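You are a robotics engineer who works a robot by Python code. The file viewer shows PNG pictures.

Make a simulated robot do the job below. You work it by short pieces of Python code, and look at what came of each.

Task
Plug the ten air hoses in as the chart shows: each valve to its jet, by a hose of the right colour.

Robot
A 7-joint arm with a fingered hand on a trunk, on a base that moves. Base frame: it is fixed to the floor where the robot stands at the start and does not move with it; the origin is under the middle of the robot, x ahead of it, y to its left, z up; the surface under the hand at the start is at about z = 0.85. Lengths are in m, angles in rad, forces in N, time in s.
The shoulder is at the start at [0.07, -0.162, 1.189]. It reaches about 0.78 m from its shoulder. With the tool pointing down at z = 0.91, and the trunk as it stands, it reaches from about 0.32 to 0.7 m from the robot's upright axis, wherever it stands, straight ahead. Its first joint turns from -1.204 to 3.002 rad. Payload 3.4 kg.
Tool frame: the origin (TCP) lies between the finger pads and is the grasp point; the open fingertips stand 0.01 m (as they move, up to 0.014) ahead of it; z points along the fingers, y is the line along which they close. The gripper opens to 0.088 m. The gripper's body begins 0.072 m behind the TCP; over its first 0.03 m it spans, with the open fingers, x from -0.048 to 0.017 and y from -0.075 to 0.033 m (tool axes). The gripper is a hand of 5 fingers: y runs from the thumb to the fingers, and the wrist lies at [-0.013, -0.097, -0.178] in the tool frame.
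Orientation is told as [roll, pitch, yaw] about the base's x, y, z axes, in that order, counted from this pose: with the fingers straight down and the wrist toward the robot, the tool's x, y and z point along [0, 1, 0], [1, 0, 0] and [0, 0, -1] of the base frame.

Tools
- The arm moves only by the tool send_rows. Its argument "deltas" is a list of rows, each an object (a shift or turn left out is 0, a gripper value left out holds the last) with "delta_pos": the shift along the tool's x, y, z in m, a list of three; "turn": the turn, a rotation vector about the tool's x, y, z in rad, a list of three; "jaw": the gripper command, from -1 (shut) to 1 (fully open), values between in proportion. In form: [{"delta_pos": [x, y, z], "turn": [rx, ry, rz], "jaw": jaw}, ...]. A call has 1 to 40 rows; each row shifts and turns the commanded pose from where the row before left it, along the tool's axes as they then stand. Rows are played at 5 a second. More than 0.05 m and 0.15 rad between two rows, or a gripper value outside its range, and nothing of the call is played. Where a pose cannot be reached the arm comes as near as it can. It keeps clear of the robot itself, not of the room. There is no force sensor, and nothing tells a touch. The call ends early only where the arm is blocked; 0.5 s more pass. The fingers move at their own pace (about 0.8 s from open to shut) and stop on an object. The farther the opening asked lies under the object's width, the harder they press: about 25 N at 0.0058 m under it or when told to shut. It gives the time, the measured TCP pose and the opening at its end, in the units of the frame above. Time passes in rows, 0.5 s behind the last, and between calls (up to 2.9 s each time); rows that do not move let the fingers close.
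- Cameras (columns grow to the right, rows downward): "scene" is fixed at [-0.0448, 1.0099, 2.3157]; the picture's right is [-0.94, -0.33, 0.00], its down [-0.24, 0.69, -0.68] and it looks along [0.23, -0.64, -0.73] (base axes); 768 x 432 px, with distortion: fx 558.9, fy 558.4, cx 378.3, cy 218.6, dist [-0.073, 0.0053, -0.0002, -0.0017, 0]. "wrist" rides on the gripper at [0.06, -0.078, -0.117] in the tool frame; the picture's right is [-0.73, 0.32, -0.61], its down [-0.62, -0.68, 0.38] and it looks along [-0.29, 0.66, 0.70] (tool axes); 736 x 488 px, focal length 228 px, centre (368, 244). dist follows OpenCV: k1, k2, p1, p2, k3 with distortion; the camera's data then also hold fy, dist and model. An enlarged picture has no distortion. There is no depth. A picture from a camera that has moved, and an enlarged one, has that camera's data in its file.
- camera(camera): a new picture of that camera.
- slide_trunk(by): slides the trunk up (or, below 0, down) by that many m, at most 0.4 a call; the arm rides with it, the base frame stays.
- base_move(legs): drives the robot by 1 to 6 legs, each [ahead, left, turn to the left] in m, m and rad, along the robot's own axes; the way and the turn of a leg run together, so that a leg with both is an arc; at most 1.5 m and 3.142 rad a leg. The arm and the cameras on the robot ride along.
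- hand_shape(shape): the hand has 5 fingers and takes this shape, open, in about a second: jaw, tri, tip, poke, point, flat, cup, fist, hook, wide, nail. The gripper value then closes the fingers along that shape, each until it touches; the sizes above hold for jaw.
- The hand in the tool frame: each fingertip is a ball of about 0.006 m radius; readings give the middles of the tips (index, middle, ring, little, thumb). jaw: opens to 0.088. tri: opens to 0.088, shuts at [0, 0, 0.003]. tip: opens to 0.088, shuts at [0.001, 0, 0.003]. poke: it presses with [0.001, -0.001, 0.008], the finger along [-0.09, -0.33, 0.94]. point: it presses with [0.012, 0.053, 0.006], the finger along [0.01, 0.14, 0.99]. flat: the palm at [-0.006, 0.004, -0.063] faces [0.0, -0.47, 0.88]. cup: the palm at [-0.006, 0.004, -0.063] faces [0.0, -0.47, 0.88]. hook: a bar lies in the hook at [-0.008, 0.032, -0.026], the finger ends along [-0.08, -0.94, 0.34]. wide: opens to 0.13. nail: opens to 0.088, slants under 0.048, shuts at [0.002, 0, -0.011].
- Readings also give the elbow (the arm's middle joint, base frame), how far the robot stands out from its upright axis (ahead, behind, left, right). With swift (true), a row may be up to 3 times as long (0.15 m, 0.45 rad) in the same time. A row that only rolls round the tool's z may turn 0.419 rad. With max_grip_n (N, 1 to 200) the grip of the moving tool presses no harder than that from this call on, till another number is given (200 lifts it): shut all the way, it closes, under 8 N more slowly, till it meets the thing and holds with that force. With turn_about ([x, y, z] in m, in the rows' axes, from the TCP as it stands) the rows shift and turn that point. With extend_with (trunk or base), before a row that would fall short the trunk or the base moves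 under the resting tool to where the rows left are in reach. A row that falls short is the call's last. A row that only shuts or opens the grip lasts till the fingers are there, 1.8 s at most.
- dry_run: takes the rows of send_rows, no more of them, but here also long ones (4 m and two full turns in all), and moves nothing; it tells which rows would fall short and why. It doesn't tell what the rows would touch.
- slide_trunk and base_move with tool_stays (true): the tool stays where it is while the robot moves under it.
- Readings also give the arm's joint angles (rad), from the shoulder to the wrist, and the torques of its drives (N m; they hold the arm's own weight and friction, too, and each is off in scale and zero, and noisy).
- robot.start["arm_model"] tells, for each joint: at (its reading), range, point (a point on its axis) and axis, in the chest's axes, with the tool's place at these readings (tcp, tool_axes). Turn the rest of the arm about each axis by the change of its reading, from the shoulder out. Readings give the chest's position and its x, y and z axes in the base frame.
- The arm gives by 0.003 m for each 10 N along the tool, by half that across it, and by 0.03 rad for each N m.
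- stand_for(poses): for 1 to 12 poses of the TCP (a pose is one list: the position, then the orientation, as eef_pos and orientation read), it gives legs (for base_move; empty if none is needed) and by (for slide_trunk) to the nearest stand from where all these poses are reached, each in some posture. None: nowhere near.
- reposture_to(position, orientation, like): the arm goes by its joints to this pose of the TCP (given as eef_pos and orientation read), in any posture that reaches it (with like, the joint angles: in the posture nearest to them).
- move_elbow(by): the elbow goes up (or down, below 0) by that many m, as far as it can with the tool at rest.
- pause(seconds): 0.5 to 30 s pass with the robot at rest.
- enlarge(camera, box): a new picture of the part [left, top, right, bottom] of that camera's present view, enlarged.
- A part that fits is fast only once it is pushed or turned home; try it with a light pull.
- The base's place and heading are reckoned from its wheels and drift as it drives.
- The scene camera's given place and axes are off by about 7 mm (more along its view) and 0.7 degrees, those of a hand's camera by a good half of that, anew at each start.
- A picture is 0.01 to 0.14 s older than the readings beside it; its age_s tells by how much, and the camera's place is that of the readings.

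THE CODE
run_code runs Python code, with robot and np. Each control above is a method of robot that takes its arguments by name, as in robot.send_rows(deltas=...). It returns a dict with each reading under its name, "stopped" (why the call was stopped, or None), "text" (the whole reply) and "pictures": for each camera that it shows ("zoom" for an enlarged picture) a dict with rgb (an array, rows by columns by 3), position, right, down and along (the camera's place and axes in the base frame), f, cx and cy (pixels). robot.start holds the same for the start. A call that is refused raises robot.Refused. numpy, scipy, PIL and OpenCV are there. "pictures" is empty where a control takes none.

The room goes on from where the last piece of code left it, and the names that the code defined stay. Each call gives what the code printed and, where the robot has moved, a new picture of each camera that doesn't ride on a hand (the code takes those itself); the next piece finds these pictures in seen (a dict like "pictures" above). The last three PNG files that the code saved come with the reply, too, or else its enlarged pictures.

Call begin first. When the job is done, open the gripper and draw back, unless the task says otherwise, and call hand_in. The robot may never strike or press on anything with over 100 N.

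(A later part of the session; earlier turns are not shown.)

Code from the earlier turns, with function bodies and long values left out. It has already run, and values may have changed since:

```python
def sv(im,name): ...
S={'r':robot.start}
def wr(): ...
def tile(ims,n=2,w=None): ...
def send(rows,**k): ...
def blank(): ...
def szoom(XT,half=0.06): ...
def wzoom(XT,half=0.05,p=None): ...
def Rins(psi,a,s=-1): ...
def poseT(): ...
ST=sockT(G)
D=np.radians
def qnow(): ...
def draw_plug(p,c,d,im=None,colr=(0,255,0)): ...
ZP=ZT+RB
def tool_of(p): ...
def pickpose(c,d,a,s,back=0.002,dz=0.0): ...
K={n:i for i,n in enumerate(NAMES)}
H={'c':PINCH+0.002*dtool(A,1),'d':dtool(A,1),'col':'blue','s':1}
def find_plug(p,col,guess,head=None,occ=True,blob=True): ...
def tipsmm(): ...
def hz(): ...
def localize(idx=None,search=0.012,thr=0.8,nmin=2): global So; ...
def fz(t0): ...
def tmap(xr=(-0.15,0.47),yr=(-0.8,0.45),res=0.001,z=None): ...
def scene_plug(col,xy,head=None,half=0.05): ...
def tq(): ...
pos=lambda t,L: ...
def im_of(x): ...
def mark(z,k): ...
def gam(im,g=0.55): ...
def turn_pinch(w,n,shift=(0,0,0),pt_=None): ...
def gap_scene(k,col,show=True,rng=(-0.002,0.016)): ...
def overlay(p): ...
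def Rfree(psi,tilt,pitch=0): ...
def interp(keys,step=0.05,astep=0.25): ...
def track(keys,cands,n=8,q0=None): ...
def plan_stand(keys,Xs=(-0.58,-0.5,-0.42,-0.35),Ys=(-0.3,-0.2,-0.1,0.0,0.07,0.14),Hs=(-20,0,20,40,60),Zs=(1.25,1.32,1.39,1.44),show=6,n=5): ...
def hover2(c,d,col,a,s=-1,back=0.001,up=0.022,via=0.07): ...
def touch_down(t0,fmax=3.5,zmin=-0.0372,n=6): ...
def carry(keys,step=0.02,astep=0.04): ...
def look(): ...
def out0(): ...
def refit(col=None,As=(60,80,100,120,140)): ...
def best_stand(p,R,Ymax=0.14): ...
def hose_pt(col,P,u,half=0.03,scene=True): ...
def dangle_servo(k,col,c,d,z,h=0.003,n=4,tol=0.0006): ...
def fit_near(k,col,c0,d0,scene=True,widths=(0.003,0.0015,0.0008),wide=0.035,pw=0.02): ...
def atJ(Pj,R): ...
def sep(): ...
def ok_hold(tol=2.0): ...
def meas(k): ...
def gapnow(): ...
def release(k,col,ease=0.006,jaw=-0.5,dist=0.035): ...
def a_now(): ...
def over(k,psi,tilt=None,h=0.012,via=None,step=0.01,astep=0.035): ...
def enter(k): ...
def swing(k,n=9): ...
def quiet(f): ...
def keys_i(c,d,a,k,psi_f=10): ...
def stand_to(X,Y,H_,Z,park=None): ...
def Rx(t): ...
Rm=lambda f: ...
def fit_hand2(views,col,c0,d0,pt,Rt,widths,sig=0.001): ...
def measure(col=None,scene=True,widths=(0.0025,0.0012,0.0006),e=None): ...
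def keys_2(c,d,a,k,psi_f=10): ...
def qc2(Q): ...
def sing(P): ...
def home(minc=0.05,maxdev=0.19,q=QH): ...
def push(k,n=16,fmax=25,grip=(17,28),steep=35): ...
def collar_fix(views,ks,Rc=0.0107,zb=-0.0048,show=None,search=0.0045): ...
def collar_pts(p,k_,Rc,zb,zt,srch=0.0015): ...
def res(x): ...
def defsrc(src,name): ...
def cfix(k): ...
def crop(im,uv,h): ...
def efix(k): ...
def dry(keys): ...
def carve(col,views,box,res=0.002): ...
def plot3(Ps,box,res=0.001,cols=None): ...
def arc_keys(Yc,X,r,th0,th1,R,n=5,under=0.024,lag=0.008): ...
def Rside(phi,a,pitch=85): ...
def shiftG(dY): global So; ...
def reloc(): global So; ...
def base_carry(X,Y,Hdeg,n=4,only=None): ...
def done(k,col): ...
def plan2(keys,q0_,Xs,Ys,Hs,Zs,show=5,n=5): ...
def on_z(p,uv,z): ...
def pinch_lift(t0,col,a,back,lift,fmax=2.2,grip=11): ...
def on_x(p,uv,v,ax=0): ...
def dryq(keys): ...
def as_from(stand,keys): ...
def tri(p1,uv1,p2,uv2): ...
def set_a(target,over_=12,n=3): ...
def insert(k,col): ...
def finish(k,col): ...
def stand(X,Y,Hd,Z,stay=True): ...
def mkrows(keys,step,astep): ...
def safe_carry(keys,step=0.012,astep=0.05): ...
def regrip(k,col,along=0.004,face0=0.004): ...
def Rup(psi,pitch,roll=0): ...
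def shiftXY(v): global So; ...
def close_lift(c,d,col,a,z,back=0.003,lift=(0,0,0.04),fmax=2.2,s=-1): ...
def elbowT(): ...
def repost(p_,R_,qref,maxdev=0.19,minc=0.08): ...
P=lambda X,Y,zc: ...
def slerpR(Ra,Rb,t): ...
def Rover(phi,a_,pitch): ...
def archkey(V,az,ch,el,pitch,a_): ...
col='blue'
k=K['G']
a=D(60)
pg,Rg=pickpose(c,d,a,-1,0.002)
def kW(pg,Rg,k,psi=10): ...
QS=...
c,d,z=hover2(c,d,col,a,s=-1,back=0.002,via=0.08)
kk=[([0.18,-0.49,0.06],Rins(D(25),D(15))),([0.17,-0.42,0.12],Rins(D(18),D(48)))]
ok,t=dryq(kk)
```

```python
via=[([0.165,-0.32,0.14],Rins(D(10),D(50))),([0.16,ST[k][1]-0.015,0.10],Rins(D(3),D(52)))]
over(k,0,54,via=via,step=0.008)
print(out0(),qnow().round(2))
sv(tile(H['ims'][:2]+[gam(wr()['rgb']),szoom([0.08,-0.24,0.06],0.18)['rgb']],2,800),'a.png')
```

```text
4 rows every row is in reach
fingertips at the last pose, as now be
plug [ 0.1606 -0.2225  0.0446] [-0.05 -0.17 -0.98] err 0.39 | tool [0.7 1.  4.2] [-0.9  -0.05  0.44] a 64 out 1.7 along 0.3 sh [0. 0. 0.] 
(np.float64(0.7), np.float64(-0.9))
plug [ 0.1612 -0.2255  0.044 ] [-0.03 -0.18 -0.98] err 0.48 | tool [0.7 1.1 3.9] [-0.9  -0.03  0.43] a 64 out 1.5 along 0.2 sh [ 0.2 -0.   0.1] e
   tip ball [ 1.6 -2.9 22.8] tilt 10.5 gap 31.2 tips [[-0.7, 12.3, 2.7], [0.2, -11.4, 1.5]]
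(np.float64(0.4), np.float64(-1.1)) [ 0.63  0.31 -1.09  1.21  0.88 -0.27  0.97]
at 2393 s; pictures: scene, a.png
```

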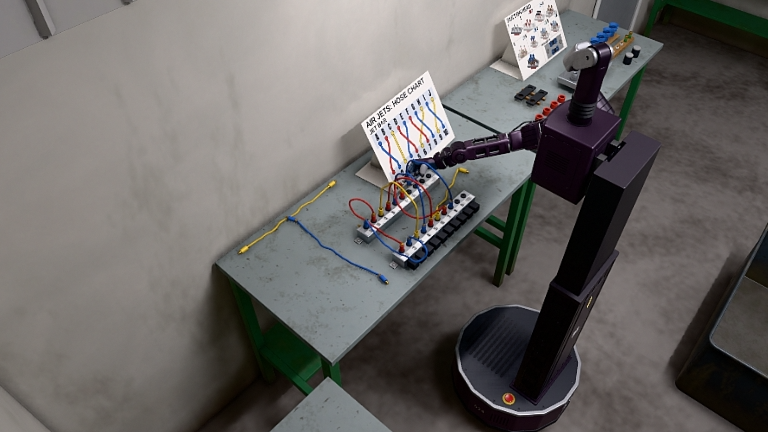

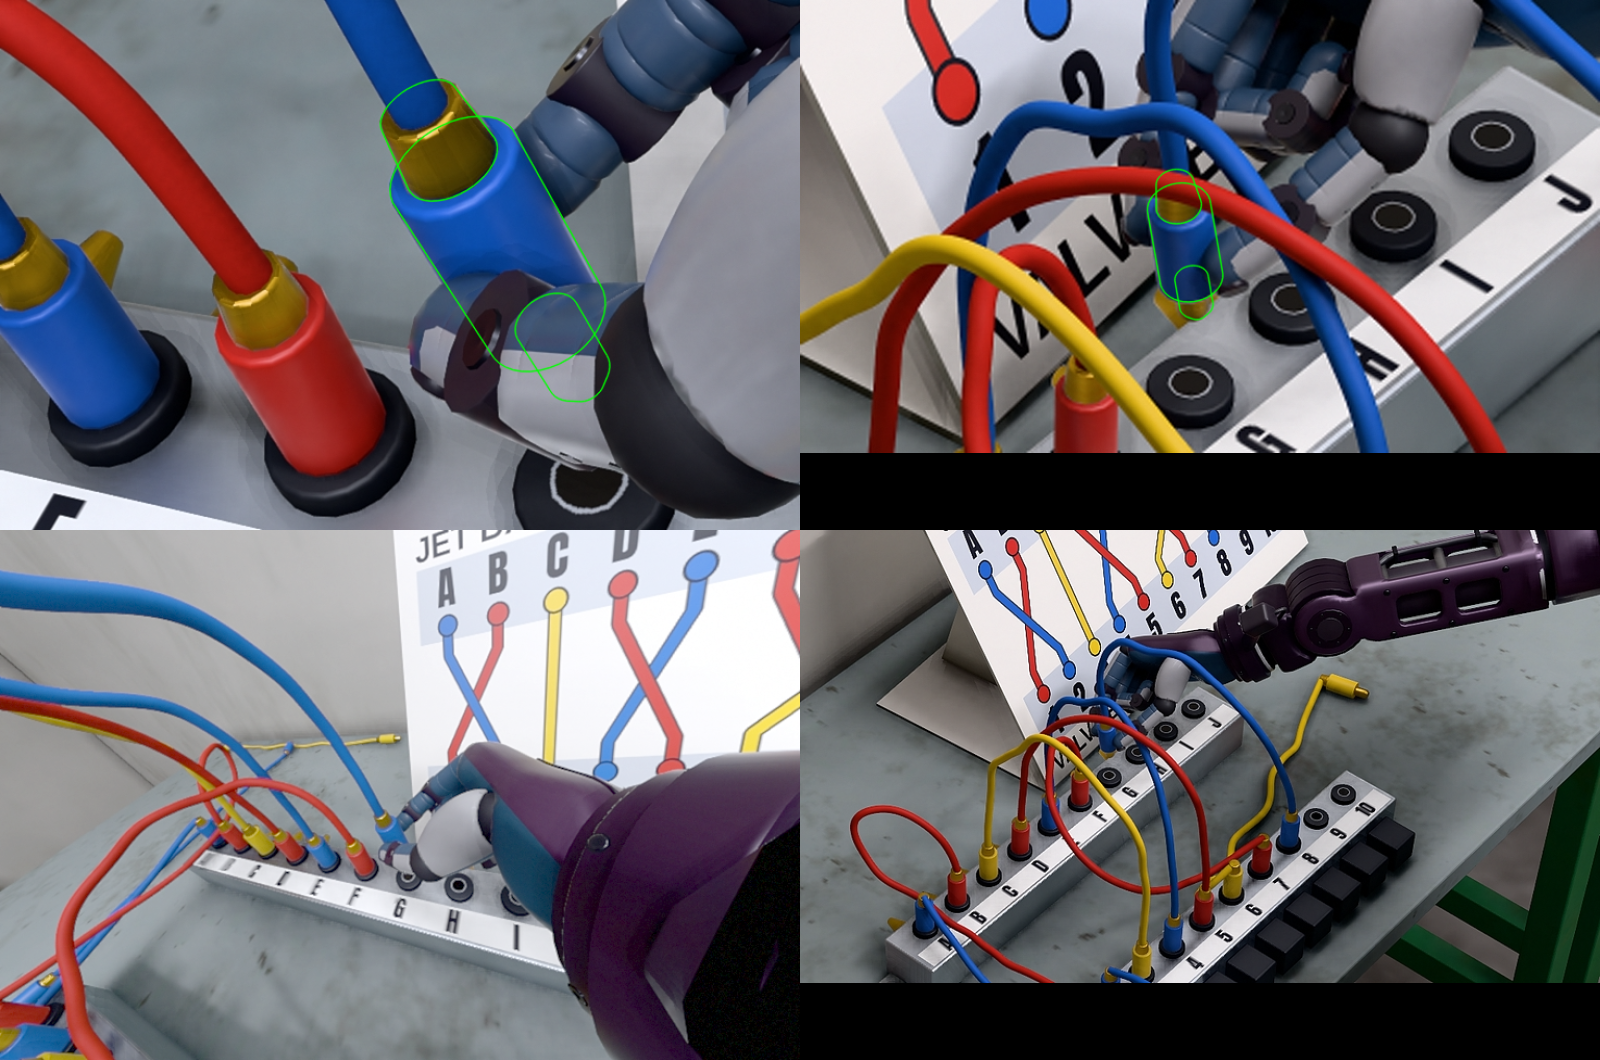

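```python
defsrc('''
def insert(k,col,**kw):
    tp=enter(k)
    if not(np.linalg.norm(tp[:2])<0.0025 and tp[2]<0.0022): print('not entered'); return False
    swing(k)
    if np.degrees(np.arccos(-H['dw'][2]))>7 or gapnow()>0.0102: print('not upright'); return False
    return push(k,**kw)
''','insert')
S['h0']=0.0075
try: ok=insert(k,col,n=15); print(ok)
except Exception as e: print('ERR',e)
sv(tile(H['ims'][:2],2,800),'a.png')
```

```text
plug [ 0.1574 -0.2223  0.0298] [ 0.02 -0.11 -0.99] err 0.39 | tool [0.8 0.6 4.4] [-0.87  0.03  0.49] a 61 out 1.9 along 0.5 sh [ 0.2  0.2 -0.1] e
   tip ball [-1.1  1.7  8.4] tilt 6.7 gap 16.9 tips [[1.2, 11.1, 4.1], [-0.7, -12.0, 2.2]]
plug [ 0.1595 -0.2234  0.0269] [ 0.03 -0.12 -0.99] err 0.43 | tool [0.8 0.7 4.2] [-0.87  0.03  0.48] a 61 out 1.7 along 0.5 sh [0.2 0.1 0. ] e
   tip ball [1.2 0.5 5.6] tilt 7.1 gap 14.0 tips [[1.2, 11.1, 4.1], [-1.2, -10.6, 1.5]]
plug [ 0.159  -0.2245  0.0277] [ 0.02 -0.12 -0.99] err 0.43 | tool [0.7 0.8 4.5] [-0.87  0.03  0.49] a 61 out 2.0 along 0.7 sh [ 0.2  0.3 -0.1] e
   tip ball [ 0.6 -0.5  6.3] tilt 6.8 gap 14.7 tips [[1.2, 11.1, 4.1], [-1.2, -10.6, 1.5]]
plug [ 0.1576 -0.2227  0.0242] [-0.04 -0.11 -0.99] err 0.35 | tool [1.6 0.9 4.8] [-0.87 -0.04  0.49] a 61 out 2.6 along -0.1 sh [ 0.3  0.3 -0.3] e
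   tip ball [-2.2  1.3  2.8] tilt 6.9 gap 11.3 tips [[1.2, 11.1, 4.1], [0.3, -11.5, 1.7]]
fz 0.4
plug [ 0.1582 -0.224   0.0242] [-0.07 -0.06 -1.  ] err 0.33 | tool [2.1 0.9 4.2] [-0.84 -0.06  0.53] a 58 out 2.4 along -0.7 sh [ 0.2  0.1 -0.2] e
   tip ball [-2.1  1.1  2.8] tilt 5.2 gap 11.2 tips [[1.2, 11.1, 4.1], [2.1, -11.0, 1.8]]
fz 1.6
plug [ 0.1595 -0.2242  0.0216] [-0.03 -0.11 -0.99] err 0.37 | tool [1.6 0.7 4.3] [-0.87 -0.03  0.49] a 61 out 2.2 along -0.3 sh [ 0.3  0.1 -0.3] e
   tip ball [-0.1 -0.2  0.2] tilt 6.8 gap 8.7 tips [[1.2, 11.1, 4.1], [0.6, -11.0, 2.4]]
fz 2.5
plug [ 0.1597 -0.2244  0.0214] [-0.03 -0.12 -0.99] err 0.38 | tool [1.7 0.7 3.7] [-0.87 -0.02  0.49] a 61 out 1.7 along -0.7 sh [ 0.1 -0.1 -0. ] e
   tip ball [ 0.2 -0.4  0.1] tilt 6.9 gap 8.5 tips [[-0.1, 10.8, 3.3], [0.6, -11.0, 2.4]]
fz 2.9
plug [ 0.1589 -0.2262  0.0209] [-0.   -0.04 -1.  ] err 0.38 | tool [1.8 1.2 3.8] [-0.83 -0.    0.55] a 56 out 1.9 along -0.5 sh [ 0.3  0.2 -0.2] e
   tip ball [-0.1 -0.6 -0.6] tilt 2.3 gap 7.9 tips [[-0.1, 10.8, 3.3], [-0.3, -9.6, 2.0]]
fz 4.8
   gap 6.0 top [-0.4  1.1] [ 0.019 -0.069] out 2.6 along -1.1 fz 2.6 tcp z 0.0185 hand 54 err 0.37
   gap 5.8 top [1.3 1. ] [-0.06  -0.055] out 3.8 along -2.0 fz 4.0 tcp z 0.0174 hand 48 err 0.36
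regrip
G gap 5.7 mm tilt [-2.6 -1.1] xy [0.4 0. ] fit 0.35
G gap 5.6 mm tilt [-2.6 -1.4] xy [ 0.3 -0.2] fit 0.40
[[1.1, 11.6, 3.4], [-7.4, -3.5, -46.5], [-0.1, -11.2, 2.2]]
plug [ 0.1604 -0.2274  0.0188] [-0.06  0.01 -1.  ] err 0.42 | tool [-4.   0.7  3.6] [-0.66 -0.05  0.75] a 41 out -2.6 along 3.6 sh [ 0.1 -0.2 -0.2] e
   tip ball [ 0.2 -0.7 -2.7] tilt 3.5 gap 5.8 tips [[1.1, 11.6, 3.4], [-0.1, -11.2, 2.2]]
fingers off
False
at 2411 s; pictures: scene, a.png
```

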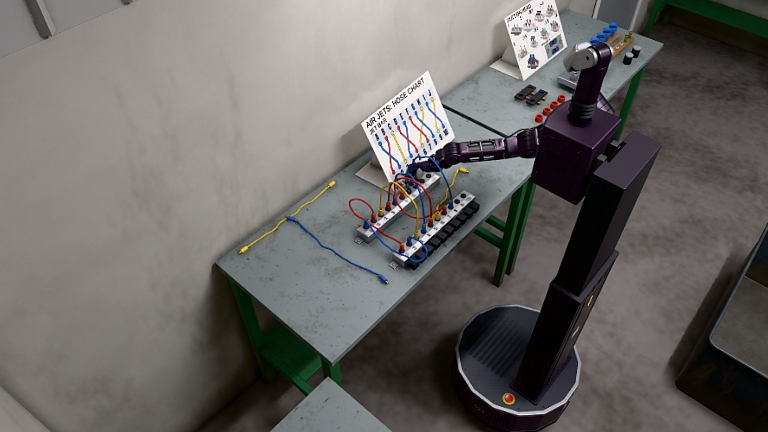

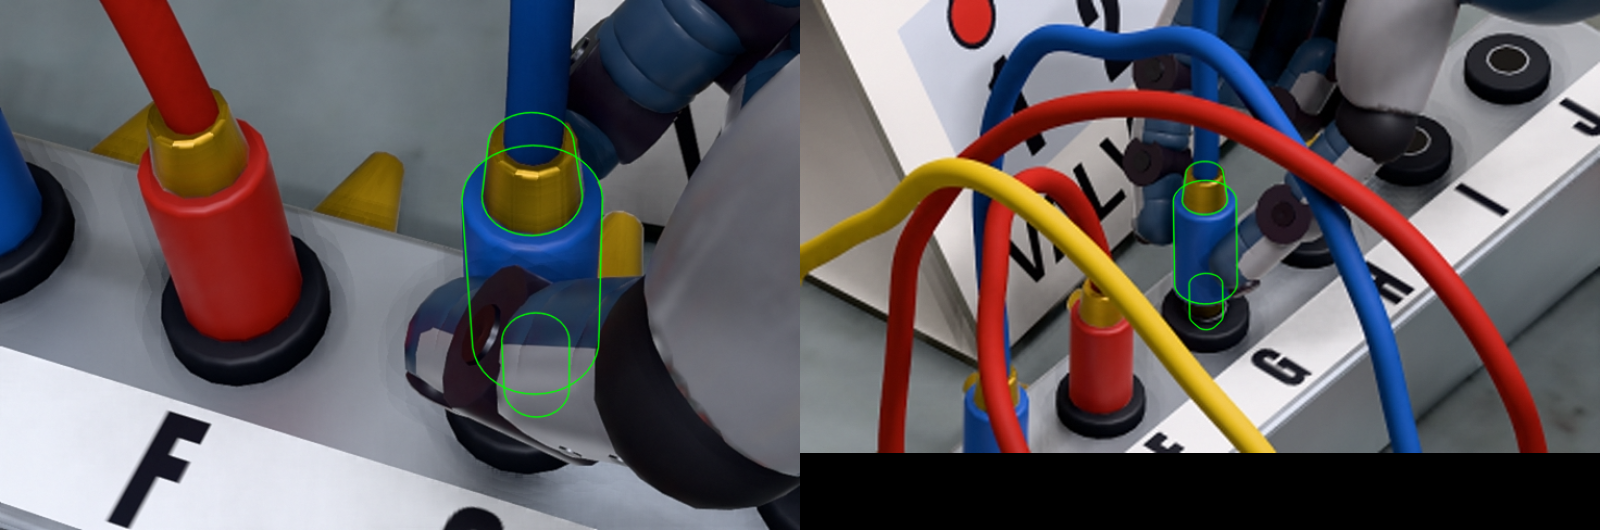

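```python
print(tipsmm(),poseT()[0].round(4))
i1=[gam(hz()['rgb']),szoom(ST[k]+[0,0,0.02],0.04)['rgb']]
send([{'jaw':-0.75},{'jaw':-0.5},{}],max_grip_n=11)
i2=[gam(hz()['rgb']),szoom(ST[k]+[0,0,0.02],0.04)['rgb']]
sv(tile(i1+i2,2,800),'a.png')
```

```text
[[1.7, 0.4, 0.9], [-7.5, -2.3, -48.8], [-0.9, -4.0, -0.3]] [ 0.1593 -0.2204  0.0253]
at 2413 s; pictures: scene, a.png
```

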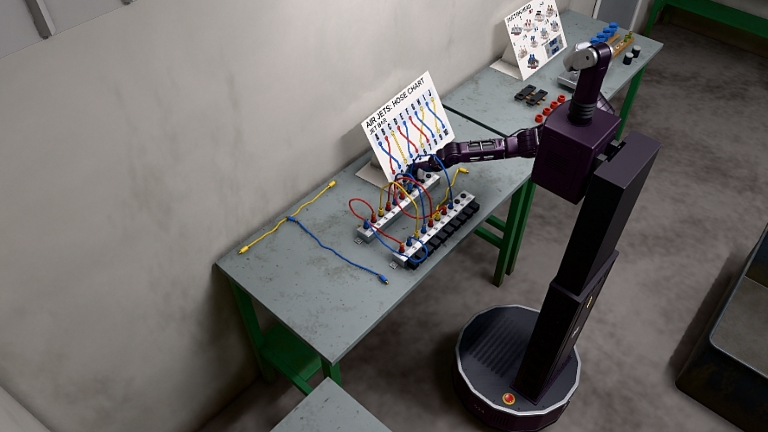

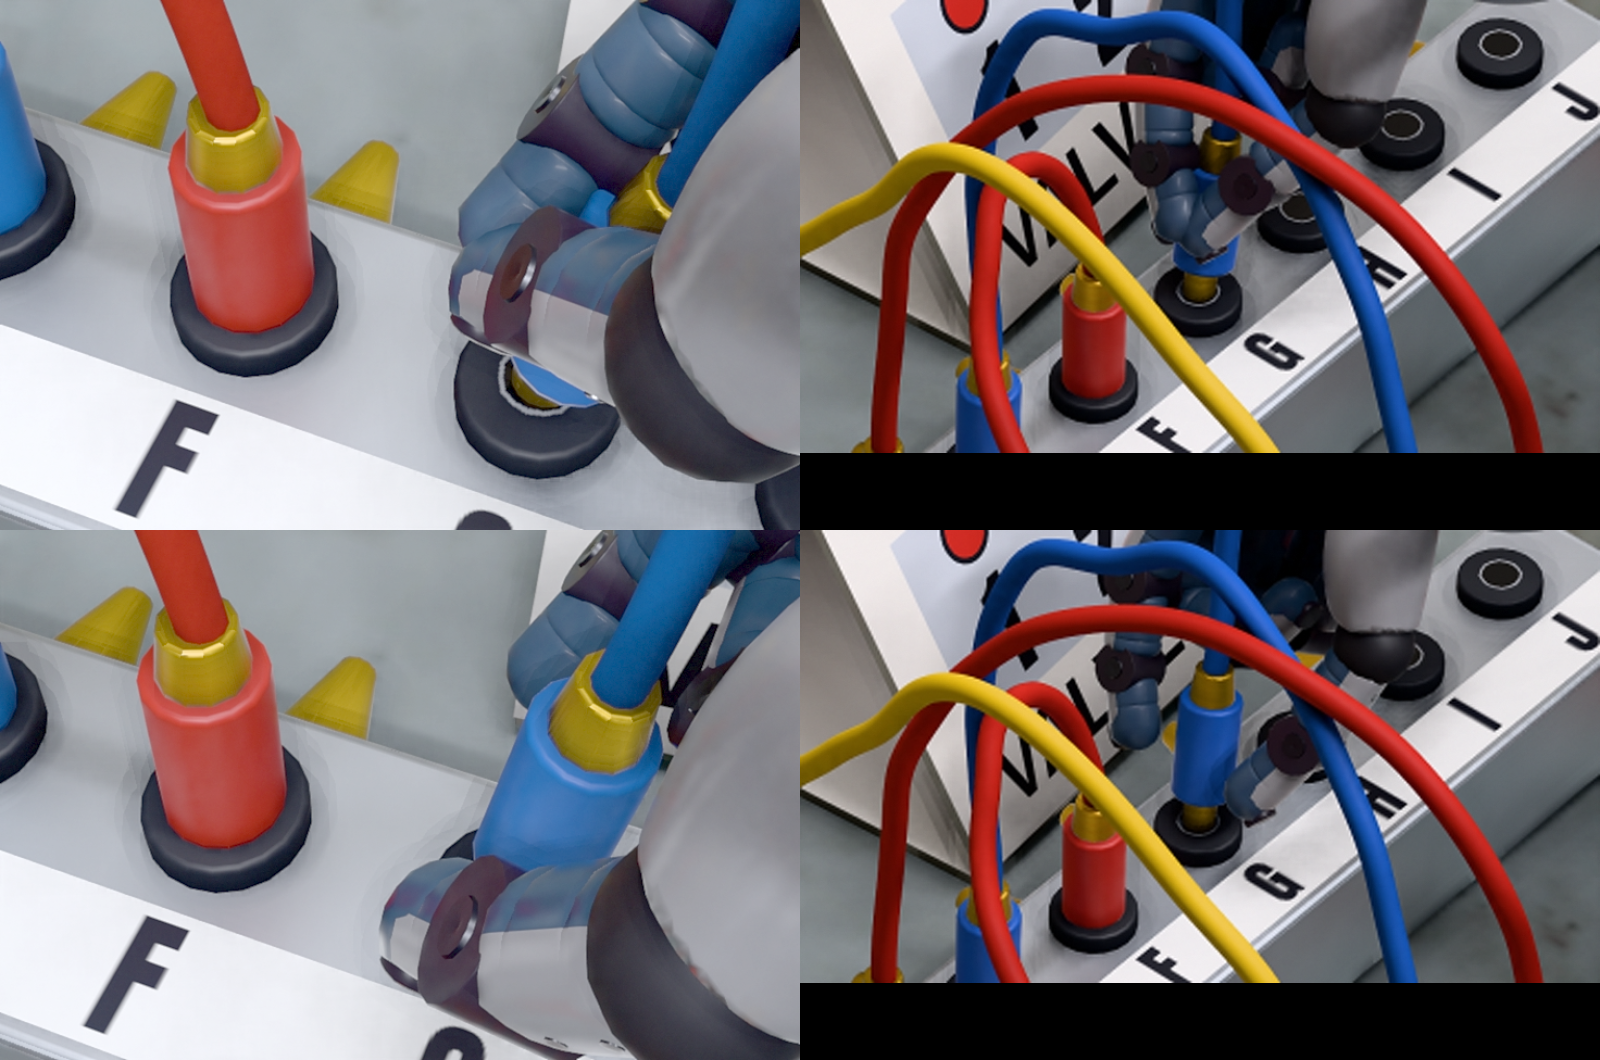

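```python
defsrc('''
def regrip(k,col,along=0.003,face0=0.004):
    for j in range(3):
        for i in range(3):
            g,c,d,im,vs=fit_sock(k,col,e=efix(k),face0=face0); pt,Rt=tool_of(vs[0]); face0=g
            n=np.cross(Rt[:,1],d); n*=np.sign(n@(Rt[:,2]+Rt[:,0])); tgt=c-along*d-0.0006*n-Rt@PINCH
            if np.linalg.norm(tgt-pt)<0.0011 or i==2: break
            rel_move(pt,Rt,tgt,Rt,step=0.003)
        S['t0']=tq(); send([{'jaw':-1},{}],max_grip_n=11); print(tipsmm())
        pt,Rt=poseT(); H.update(col=col,s=-1,c=PINCH+along*(Rt.T@d),d=Rt.T@d); meas(k)
        if -1.2<out0()[0]<1.8: return True
        send([{'jaw':-0.55},{}],max_grip_n=11)
    return False
''','regrip')
ok=regrip(k,col,face0=0.006); print(ok,out0())
sv(tile(H['ims'][:2],2,800),'a.png')
```

```text
G gap 7.8 mm tilt [-4.  10.1] xy [ 0.3 -0.8] fit 0.36
G gap 7.8 mm tilt [-3.8 10.1] xy [ 0.4 -0.7] fit 0.35
G gap 7.9 mm tilt [-3.8 10.2] xy [ 0.4 -0.7] fit 0.35
[[1.5, 11.2, 3.4], [-7.6, -2.3, -43.1], [-0.2, -11.3, 1.6]]
plug [ 0.1607 -0.23    0.0213] [-0.08  0.15 -0.98] err 0.36 | tool [0.7 0.2 4.7] [-0.46 -0.08  0.88] a 27 out 1.4 along 1.8 sh [-0.1 -0.4 -0.1] e
   tip ball [-0.1 -0.3  0.1] tilt 10.0 gap 8.5 tips [[1.5, 11.2, 3.4], [-0.2, -11.3, 1.6]]
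True (np.float64(1.4), np.float64(1.5))
at 2416 s; pictures: scene, a.png
```

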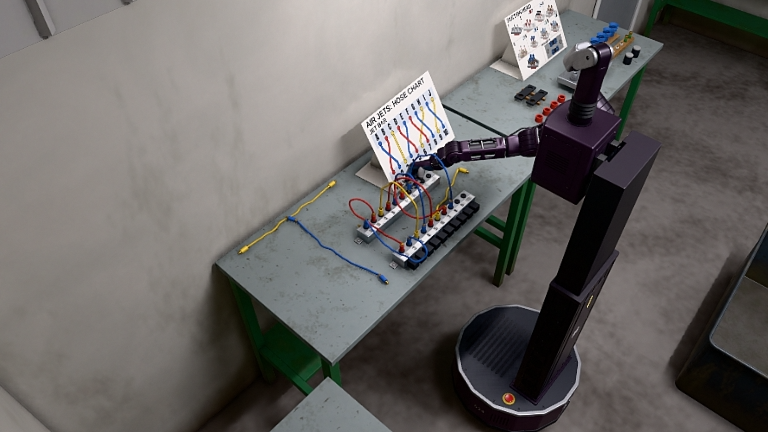

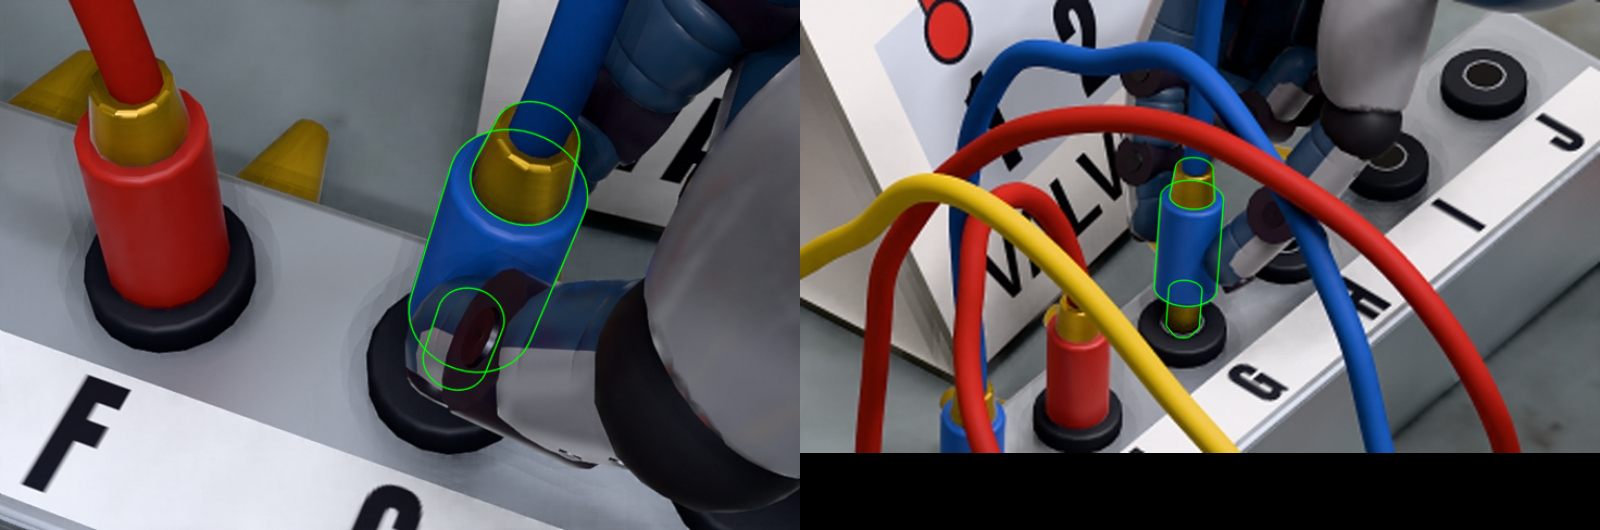

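```python
send([{'jaw':-1}],max_grip_n=14)
try:
    swing(k); print(out0())
    ok=push(k,n=16,grip=(16,25)); print(ok)
except Exception as e: print('ERR',e)
sv(tile(H['ims'][:2],2,800),'a.png')
```

```text
plug [ 0.1602 -0.2264  0.0232] [-0.07 -0.   -1.  ] err 0.39 | tool [2.7 0.6 4.6] [-0.59 -0.06  0.81] a 36 out 3.2 along 0.3 sh [-0.1 -0.4 -0. ] e
   tip ball [-0.2 -0.   1.8] tilt 3.8 gap 10.3 tips [[3.0, 11.0, 3.7], [1.6, -10.5, 2.4]]
fz -0.1
(np.float64(3.0), np.float64(-0.7))
   gap 9.5 top [2.9 0.6] [-0.145 -0.019] out 2.8 along -0.3 fz 3.1 tcp z 0.0237 hand 36 err 0.34
   gap 8.0 top [ 2.  -0.6] [-0.092  0.012] out 2.1 along 0.3 fz 5.3 tcp z 0.0218 hand 36 err 0.40
   gap 6.5 top [ 1.  -0.1] [-0.061  0.001] out 1.9 along 0.7 fz 4.8 tcp z 0.0217 hand 36 err 0.39
   gap 6.0 top [ 0.4 -0.5] [-0.03   0.015] out 1.6 along 0.8 fz 6.6 tcp z 0.0214 hand 36 err 0.40
   gap 5.7 top [ 0.4 -0.7] [-0.032  0.028] out 1.6 along 0.5 fz 7.3 tcp z 0.0198 hand 36 err 0.40
   gap 4.9 top [ 0.4 -1. ] [-0.031  0.038] out 1.7 along 0.4 fz 10.5 tcp z 0.0192 hand 36 err 0.40
   gap 4.4 top [0.  0.1] [-0.01  -0.006] out 1.7 along 0.4 fz 12.2 tcp z 0.0200 hand 36 err 0.40
   gap 3.6 top [ 0.  -0.5] [-0.009  0.013] out 1.8 along 0.3 fz 15.3 tcp z 0.0186 hand 36 err 0.41
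   gap 3.2 top [ 0.2 -0.2] [-0.012 -0.002] out 1.9 along 0.4 fz 15.2 tcp z 0.0182 hand 37 err 0.40
   gap -0.8 top [-0.2 -0. ] [0.019 0.002] out 1.8 along 1.2 fz 13.0 tcp z 0.0143 hand 37 err 0.40
True
at 2426 s; pictures: scene, a.png
```

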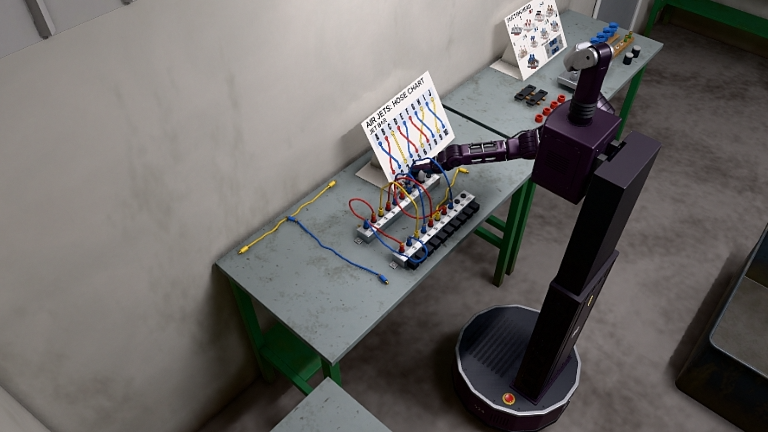

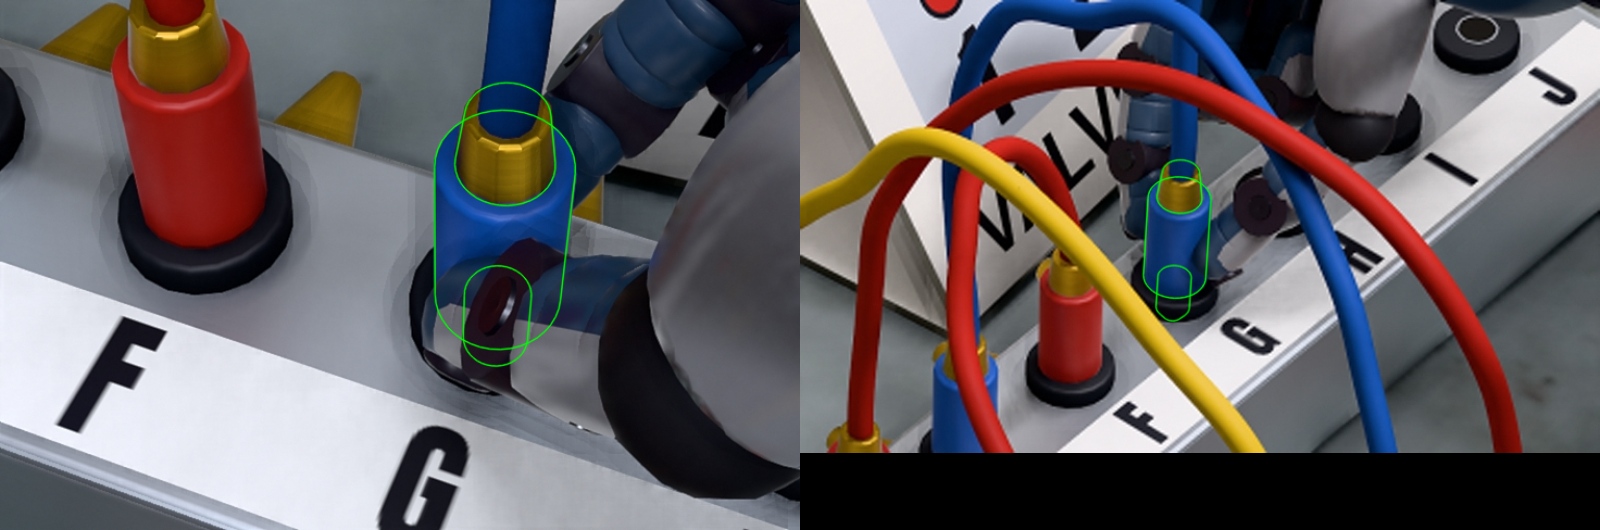

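```python
print(finish(k,col))
done(k,col)
kk=[([0.14,-0.34,0.09],Rins(D(0),D(30))),([0.09,-0.47,0.09],Rins(D(-15),D(0)))]
ok,t=dryq(kk); print(ok,t)
if ok: safe_carry(kk,step=0.015,astep=0.08)
z=wzoom([0.10,-0.48,ZP],0.06)
c,d,e=find_plug(z,'yellow',np.array([0.10,-0.48,ZP]),D(-170)); print(c.round(4),d.round(3),e,np.degrees(np.arctan2(d[1],d[0])))
sv(tile([draw_plug(z,c,d),tmap(xr=(-0.1,0.3),yr=(-0.75,-0.1)),gam(wr()['rgb'])],2,850),'b.png')
```

```text
fz 4.6
G gap -1.0 mm tilt [1.  0.3] xy [0.  0.1] fit 0.40
G collar gap -0.8 score 0.67 dx 0
(np.float64(-0.0009754126982077629), np.float64(-0.0008000000000000004))
True every row is in reach
[ 0.0998 -0.4802 -0.0381] [-0.974 -0.225  0.   ] 0.15920343933901782 -167.00909101272234
at 2434 s; pictures: scene, a.png, b.png
```

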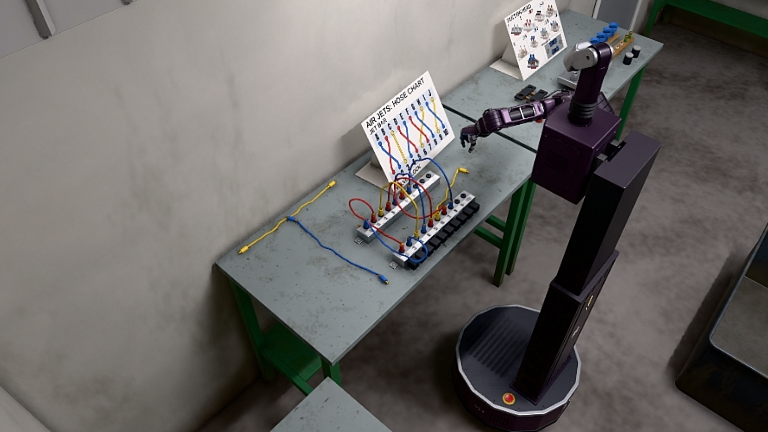

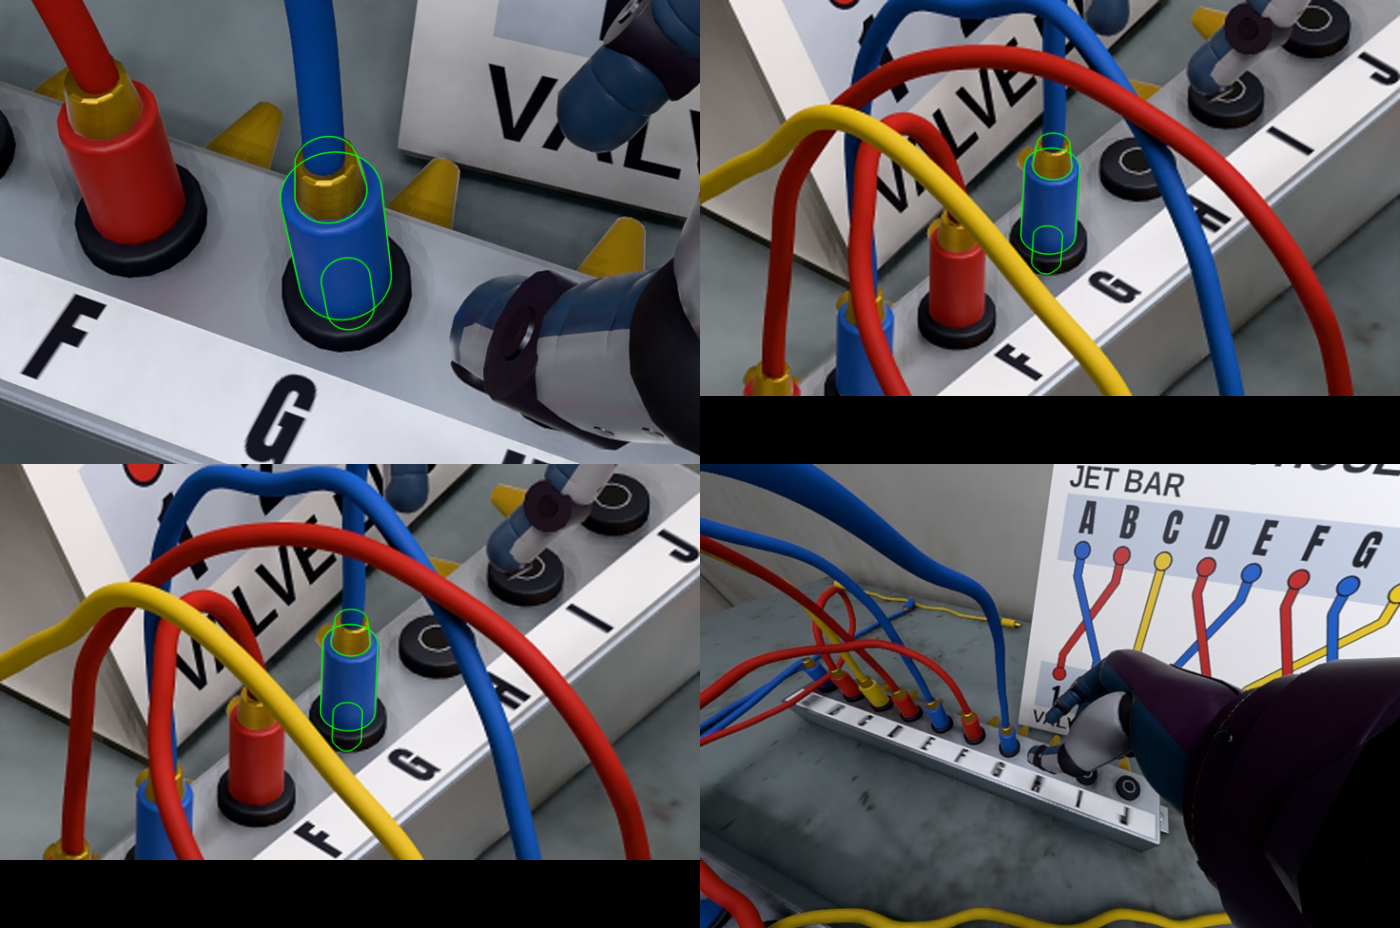

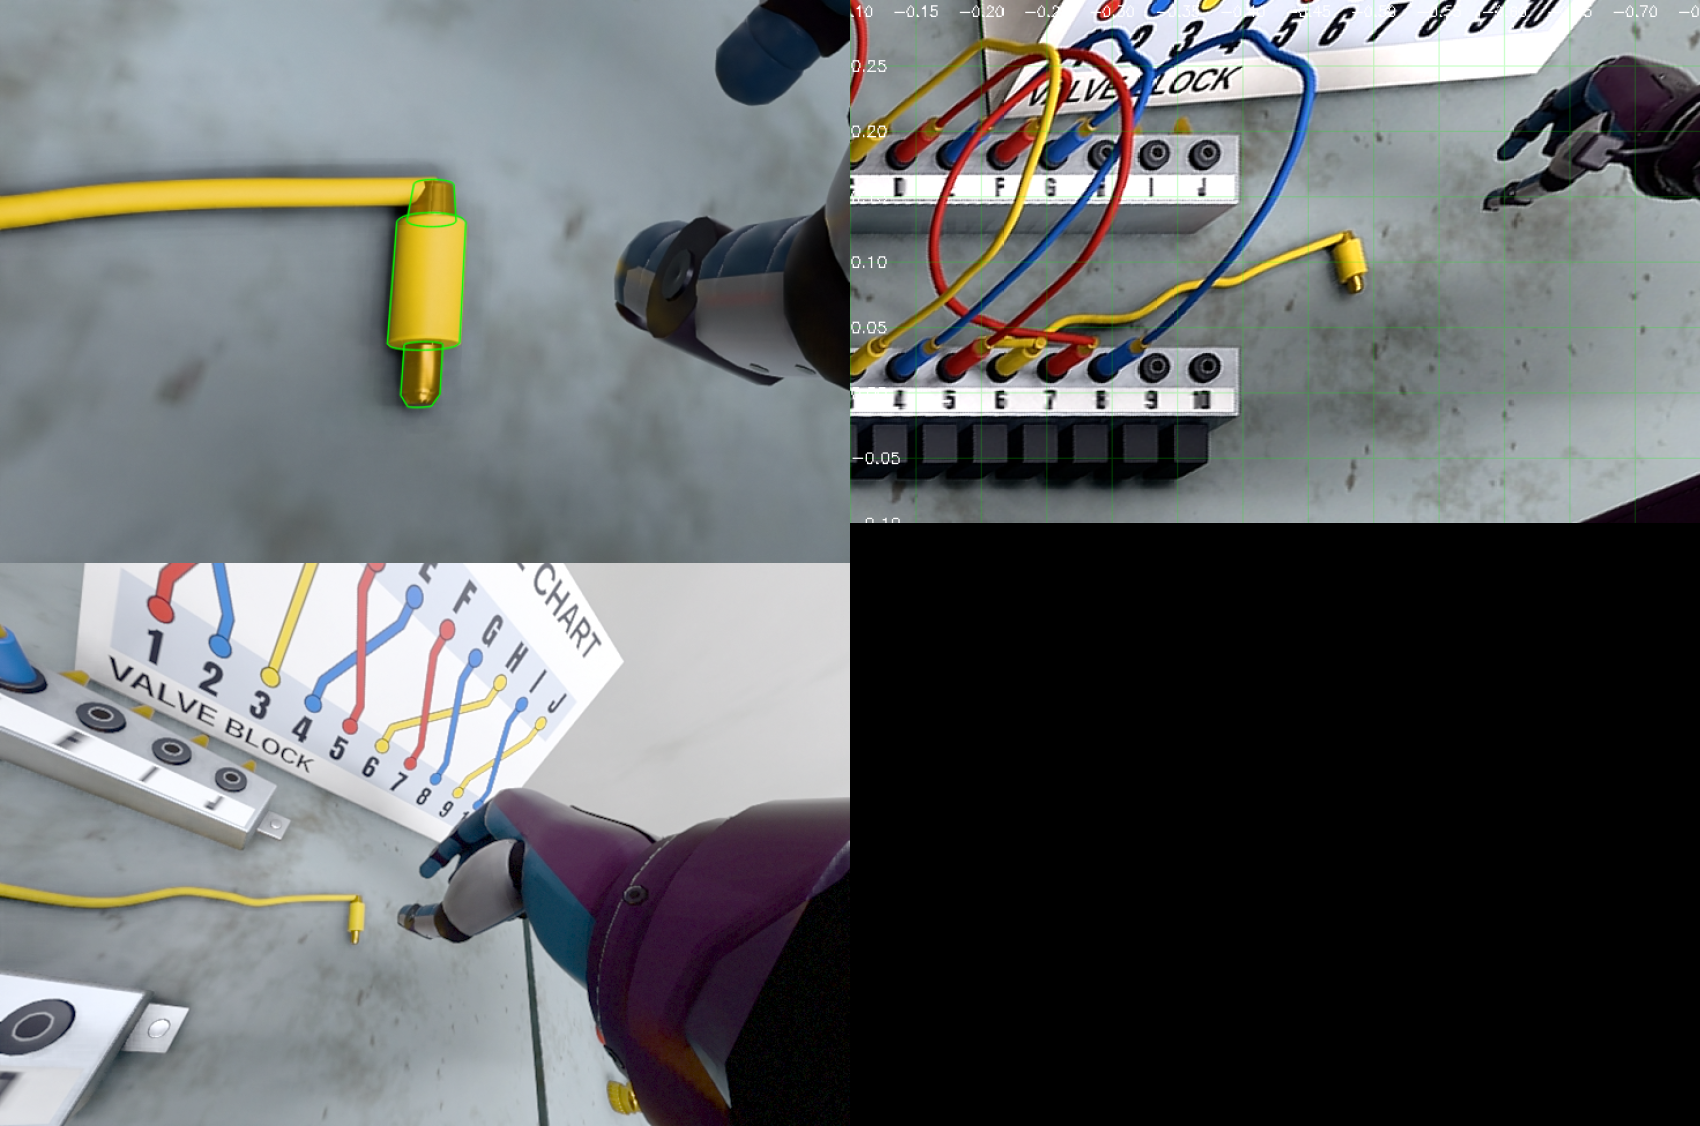

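```python
col='yellow'; k=K['H']
send([{'jaw':-1},{}],max_grip_n=8)
R1=Rins(D(0),D(0)); pc=c-0.021*d
def arcp(th,r=0.031,z=-0.0335): return np.array([pc[0]+r*np.cos(D(th)),pc[1]+r*np.sin(D(th)),z])
kk=[(arcp(155,0.034,0.0),R1),(arcp(155,0.034,-0.026),R1)]
ok,t=dryq(kk+[(arcp(155,0.034),R1),(arcp(210),R1)]); print(ok,t)
safe_carry(kk,step=0.012,astep=0.08)
z=wzoom(c,0.04); c2,d2,e=find_plug(z,col,c,np.arctan2(d[1],d[0]),blob=False); pt,Rt=tool_of(z); print(c2.round(4),pt.round(4))
pc=c2-0.021*d2
t0=tq(); safe_carry([(arcp(155,0.034),R1)],step=0.003); print(fz(t0),poseT()[0].round(4))
safe_carry([(arcp(170,0.033),R1),(arcp(190),R1),(arcp(210),R1)],step=0.003)
safe_carry([(arcp(200,z=-0.028),R1),(arcp(200,z=0.03),R1)],step=0.01)
send([{'jaw':-0.55}],max_grip_n=11)
z=wzoom(c,0.05); c,d,e=find_plug(z,col,pc+0.021*np.array([np.cos(D(-125)),np.sin(D(-125)),0]),D(-125)); print(c.round(4),d.round(3),e,np.degrees(np.arctan2(d[1],d[0])))
sv(tile([draw_plug(z,c,d),tmap(xr=(-0.1,0.3),yr=(-0.75,-0.1))],2,850),'b.png')
```

```text
True every row is in reach
[ 0.1004 -0.4791 -0.0381] [ 0.0888 -0.4622 -0.0274]
1.1558224713825582 [ 0.0905 -0.4588 -0.035 ]
[ 0.1078 -0.4923 -0.0381] [-0.688 -0.726  0.   ] 0.15654640061924754 -133.44458972881813
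at 2452 s; pictures: scene, b.png
```

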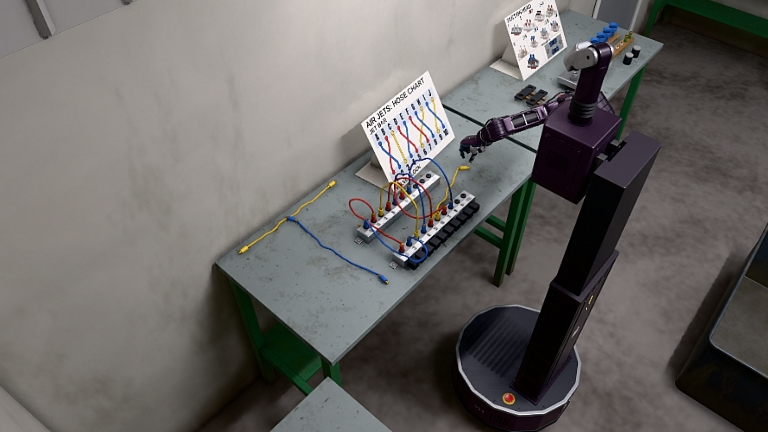

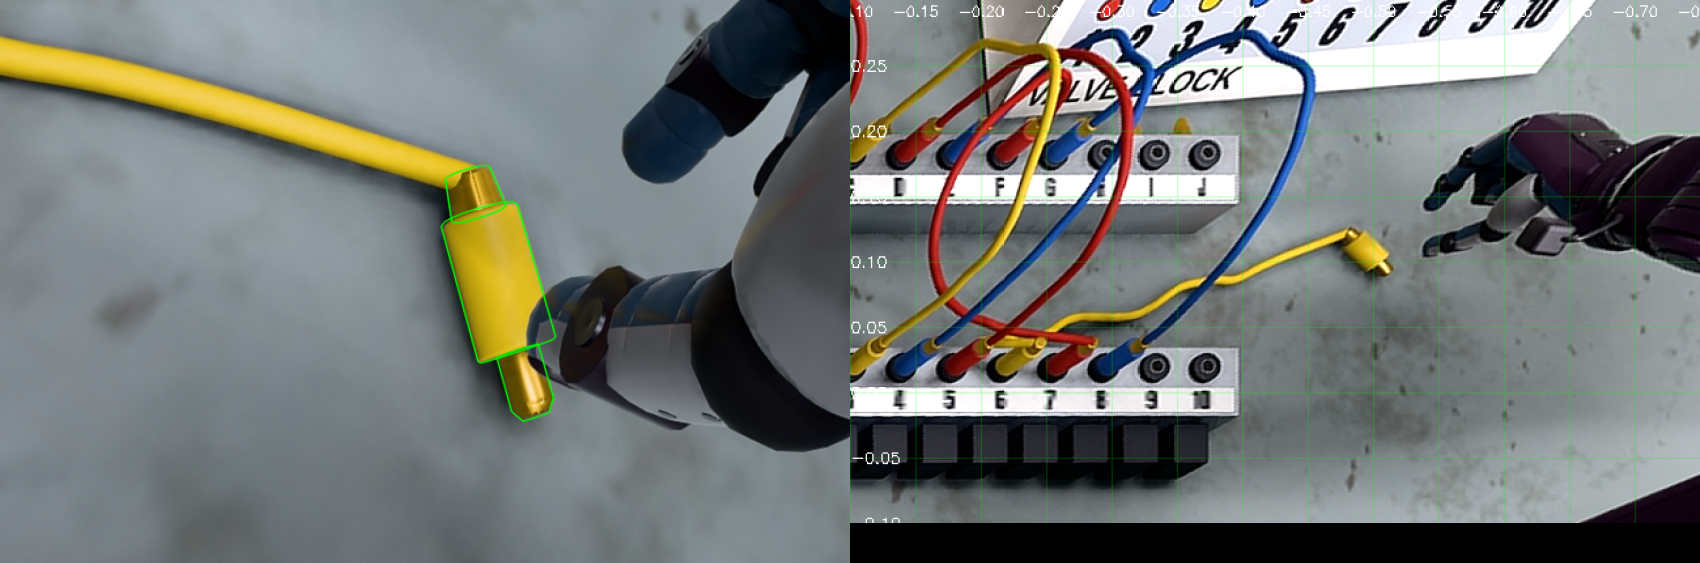

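```python
for av in (58,63,68,74):
    a=D(av); pg,Rg=pickpose(c,d,a,-1,0.001)
    kH_=[(pg+[0,0,0.06],Rg),(pg,Rg),(pg+[0,0,0.035],Rg),([0.115,-0.47,0.035],Rins(D(-38),D(15))),([0.12,-0.43,0.055],Rins(D(-25),D(48))),([0.135,-0.34,0.06],Rins(D(-10),D(52))),(ST[k]+[0,0,0.035],Rins(D(-5),D(54))),(ST[k]+[0,0,0.01],Rins(D(-5),D(33)))]
    ok,t=dryq(kH_); print(av,ok,t)
    if ok: break
if ok:
    c,d,z=hover2(c,d,col,a,s=-1,back=0.001,via=0.06)
sv(tile([draw_plug(z,c,d),szoom(c+[0,0.08,0.05],0.2)['rgb'],gam(wr()['rgb'])],3,650),'a.png')
```

```text
58 True every row is in reach
plug [ 0.1086 -0.4907 -0.0381] [-0.684 -0.73   0.   ] 0.06 q [ 1.24  0.1  -2.38  0.96  1.18 -1.36  1.8 ]
at 2455 s; pictures: scene, a.png
```

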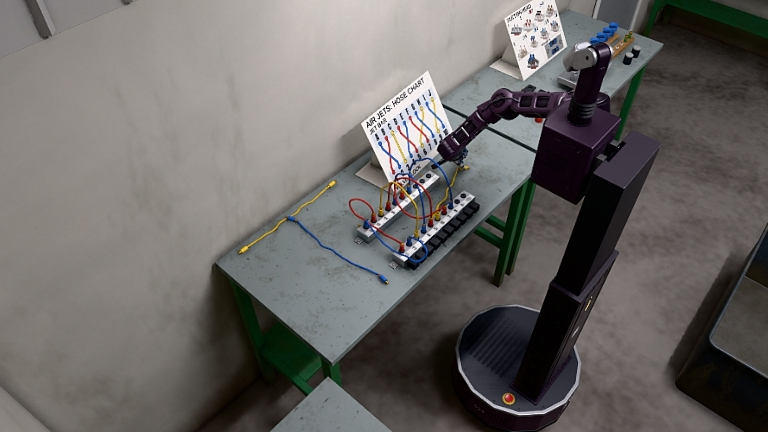

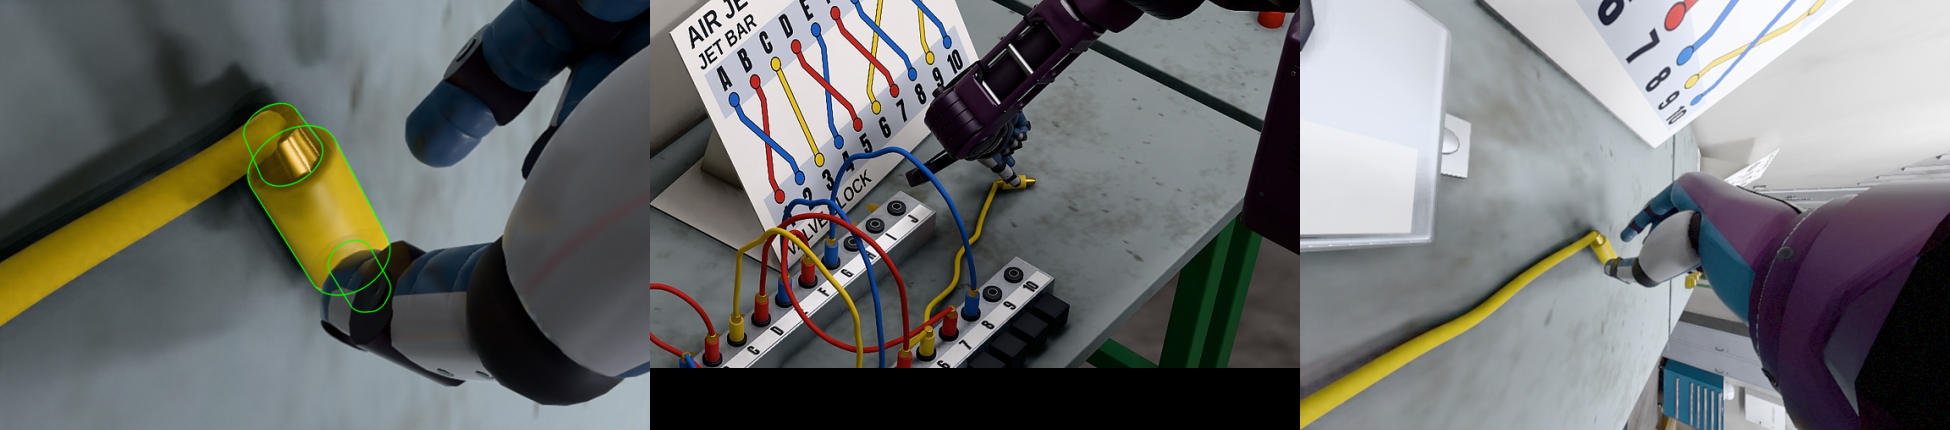

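```python
a=D(61)
close_lift(c,d,col,a,z,back=0.001,lift=(0.0,0.002,0.03))
send([{'jaw':-1}],max_grip_n=15)
kk=kH_[3:5]
ok,t=dryq(kH_[3:]); print(ok,t)
if ok: safe_carry(kk,step=0.008,astep=0.06)
refit(As=(a_now()+np.array([-15,0,15]))); print(qnow().round(2),tipsmm())
sv(tile([H['ims'][0],szoom([0.08,-0.32,0.02],0.18)['rgb'],gam(wr()['rgb'])],3,650),'a.png')
```

```text
z -0.0328 fz 0.8
 z -0.0341 fz 0.4
 z -0.0340 fz 1.2
 z -0.0350 fz 3.3
[[0.2, 10.4, 3.2], [-6.7, -2.8, -41.3], [0.0, -12.2, 1.9]]
plug [ 0.1068 -0.491  -0.008 ] [-0.68 -0.73  0.  ] err 0.09 | tool [-1.7 -1.2  3.7] [-0.87  0.    0.49] a 61 out 0.0 along 2.3 sh [0. 0. 0.] 
(np.float64(1.1), np.float64(3.9))
True every row is in reach
plug [ 0.1186 -0.4288  0.0521] [-0.08 -0.17 -0.98] err 0.07 | tool [-1.2 -1.4  3.9] [-0.86  0.    0.51] a 59 out 0.5 along 2.0 sh [0. 0. 0.] 
(np.float64(1.7), np.float64(3.8))
[ 0.86  0.9  -1.68  1.74 -0.39 -0.59  2.8 ] [[1.9, 10.1, 3.5], [-7.3, -1.2, -48.8], [-0.5, -12.7, 4.6]]
at 2468 s; pictures: scene, a.png
```

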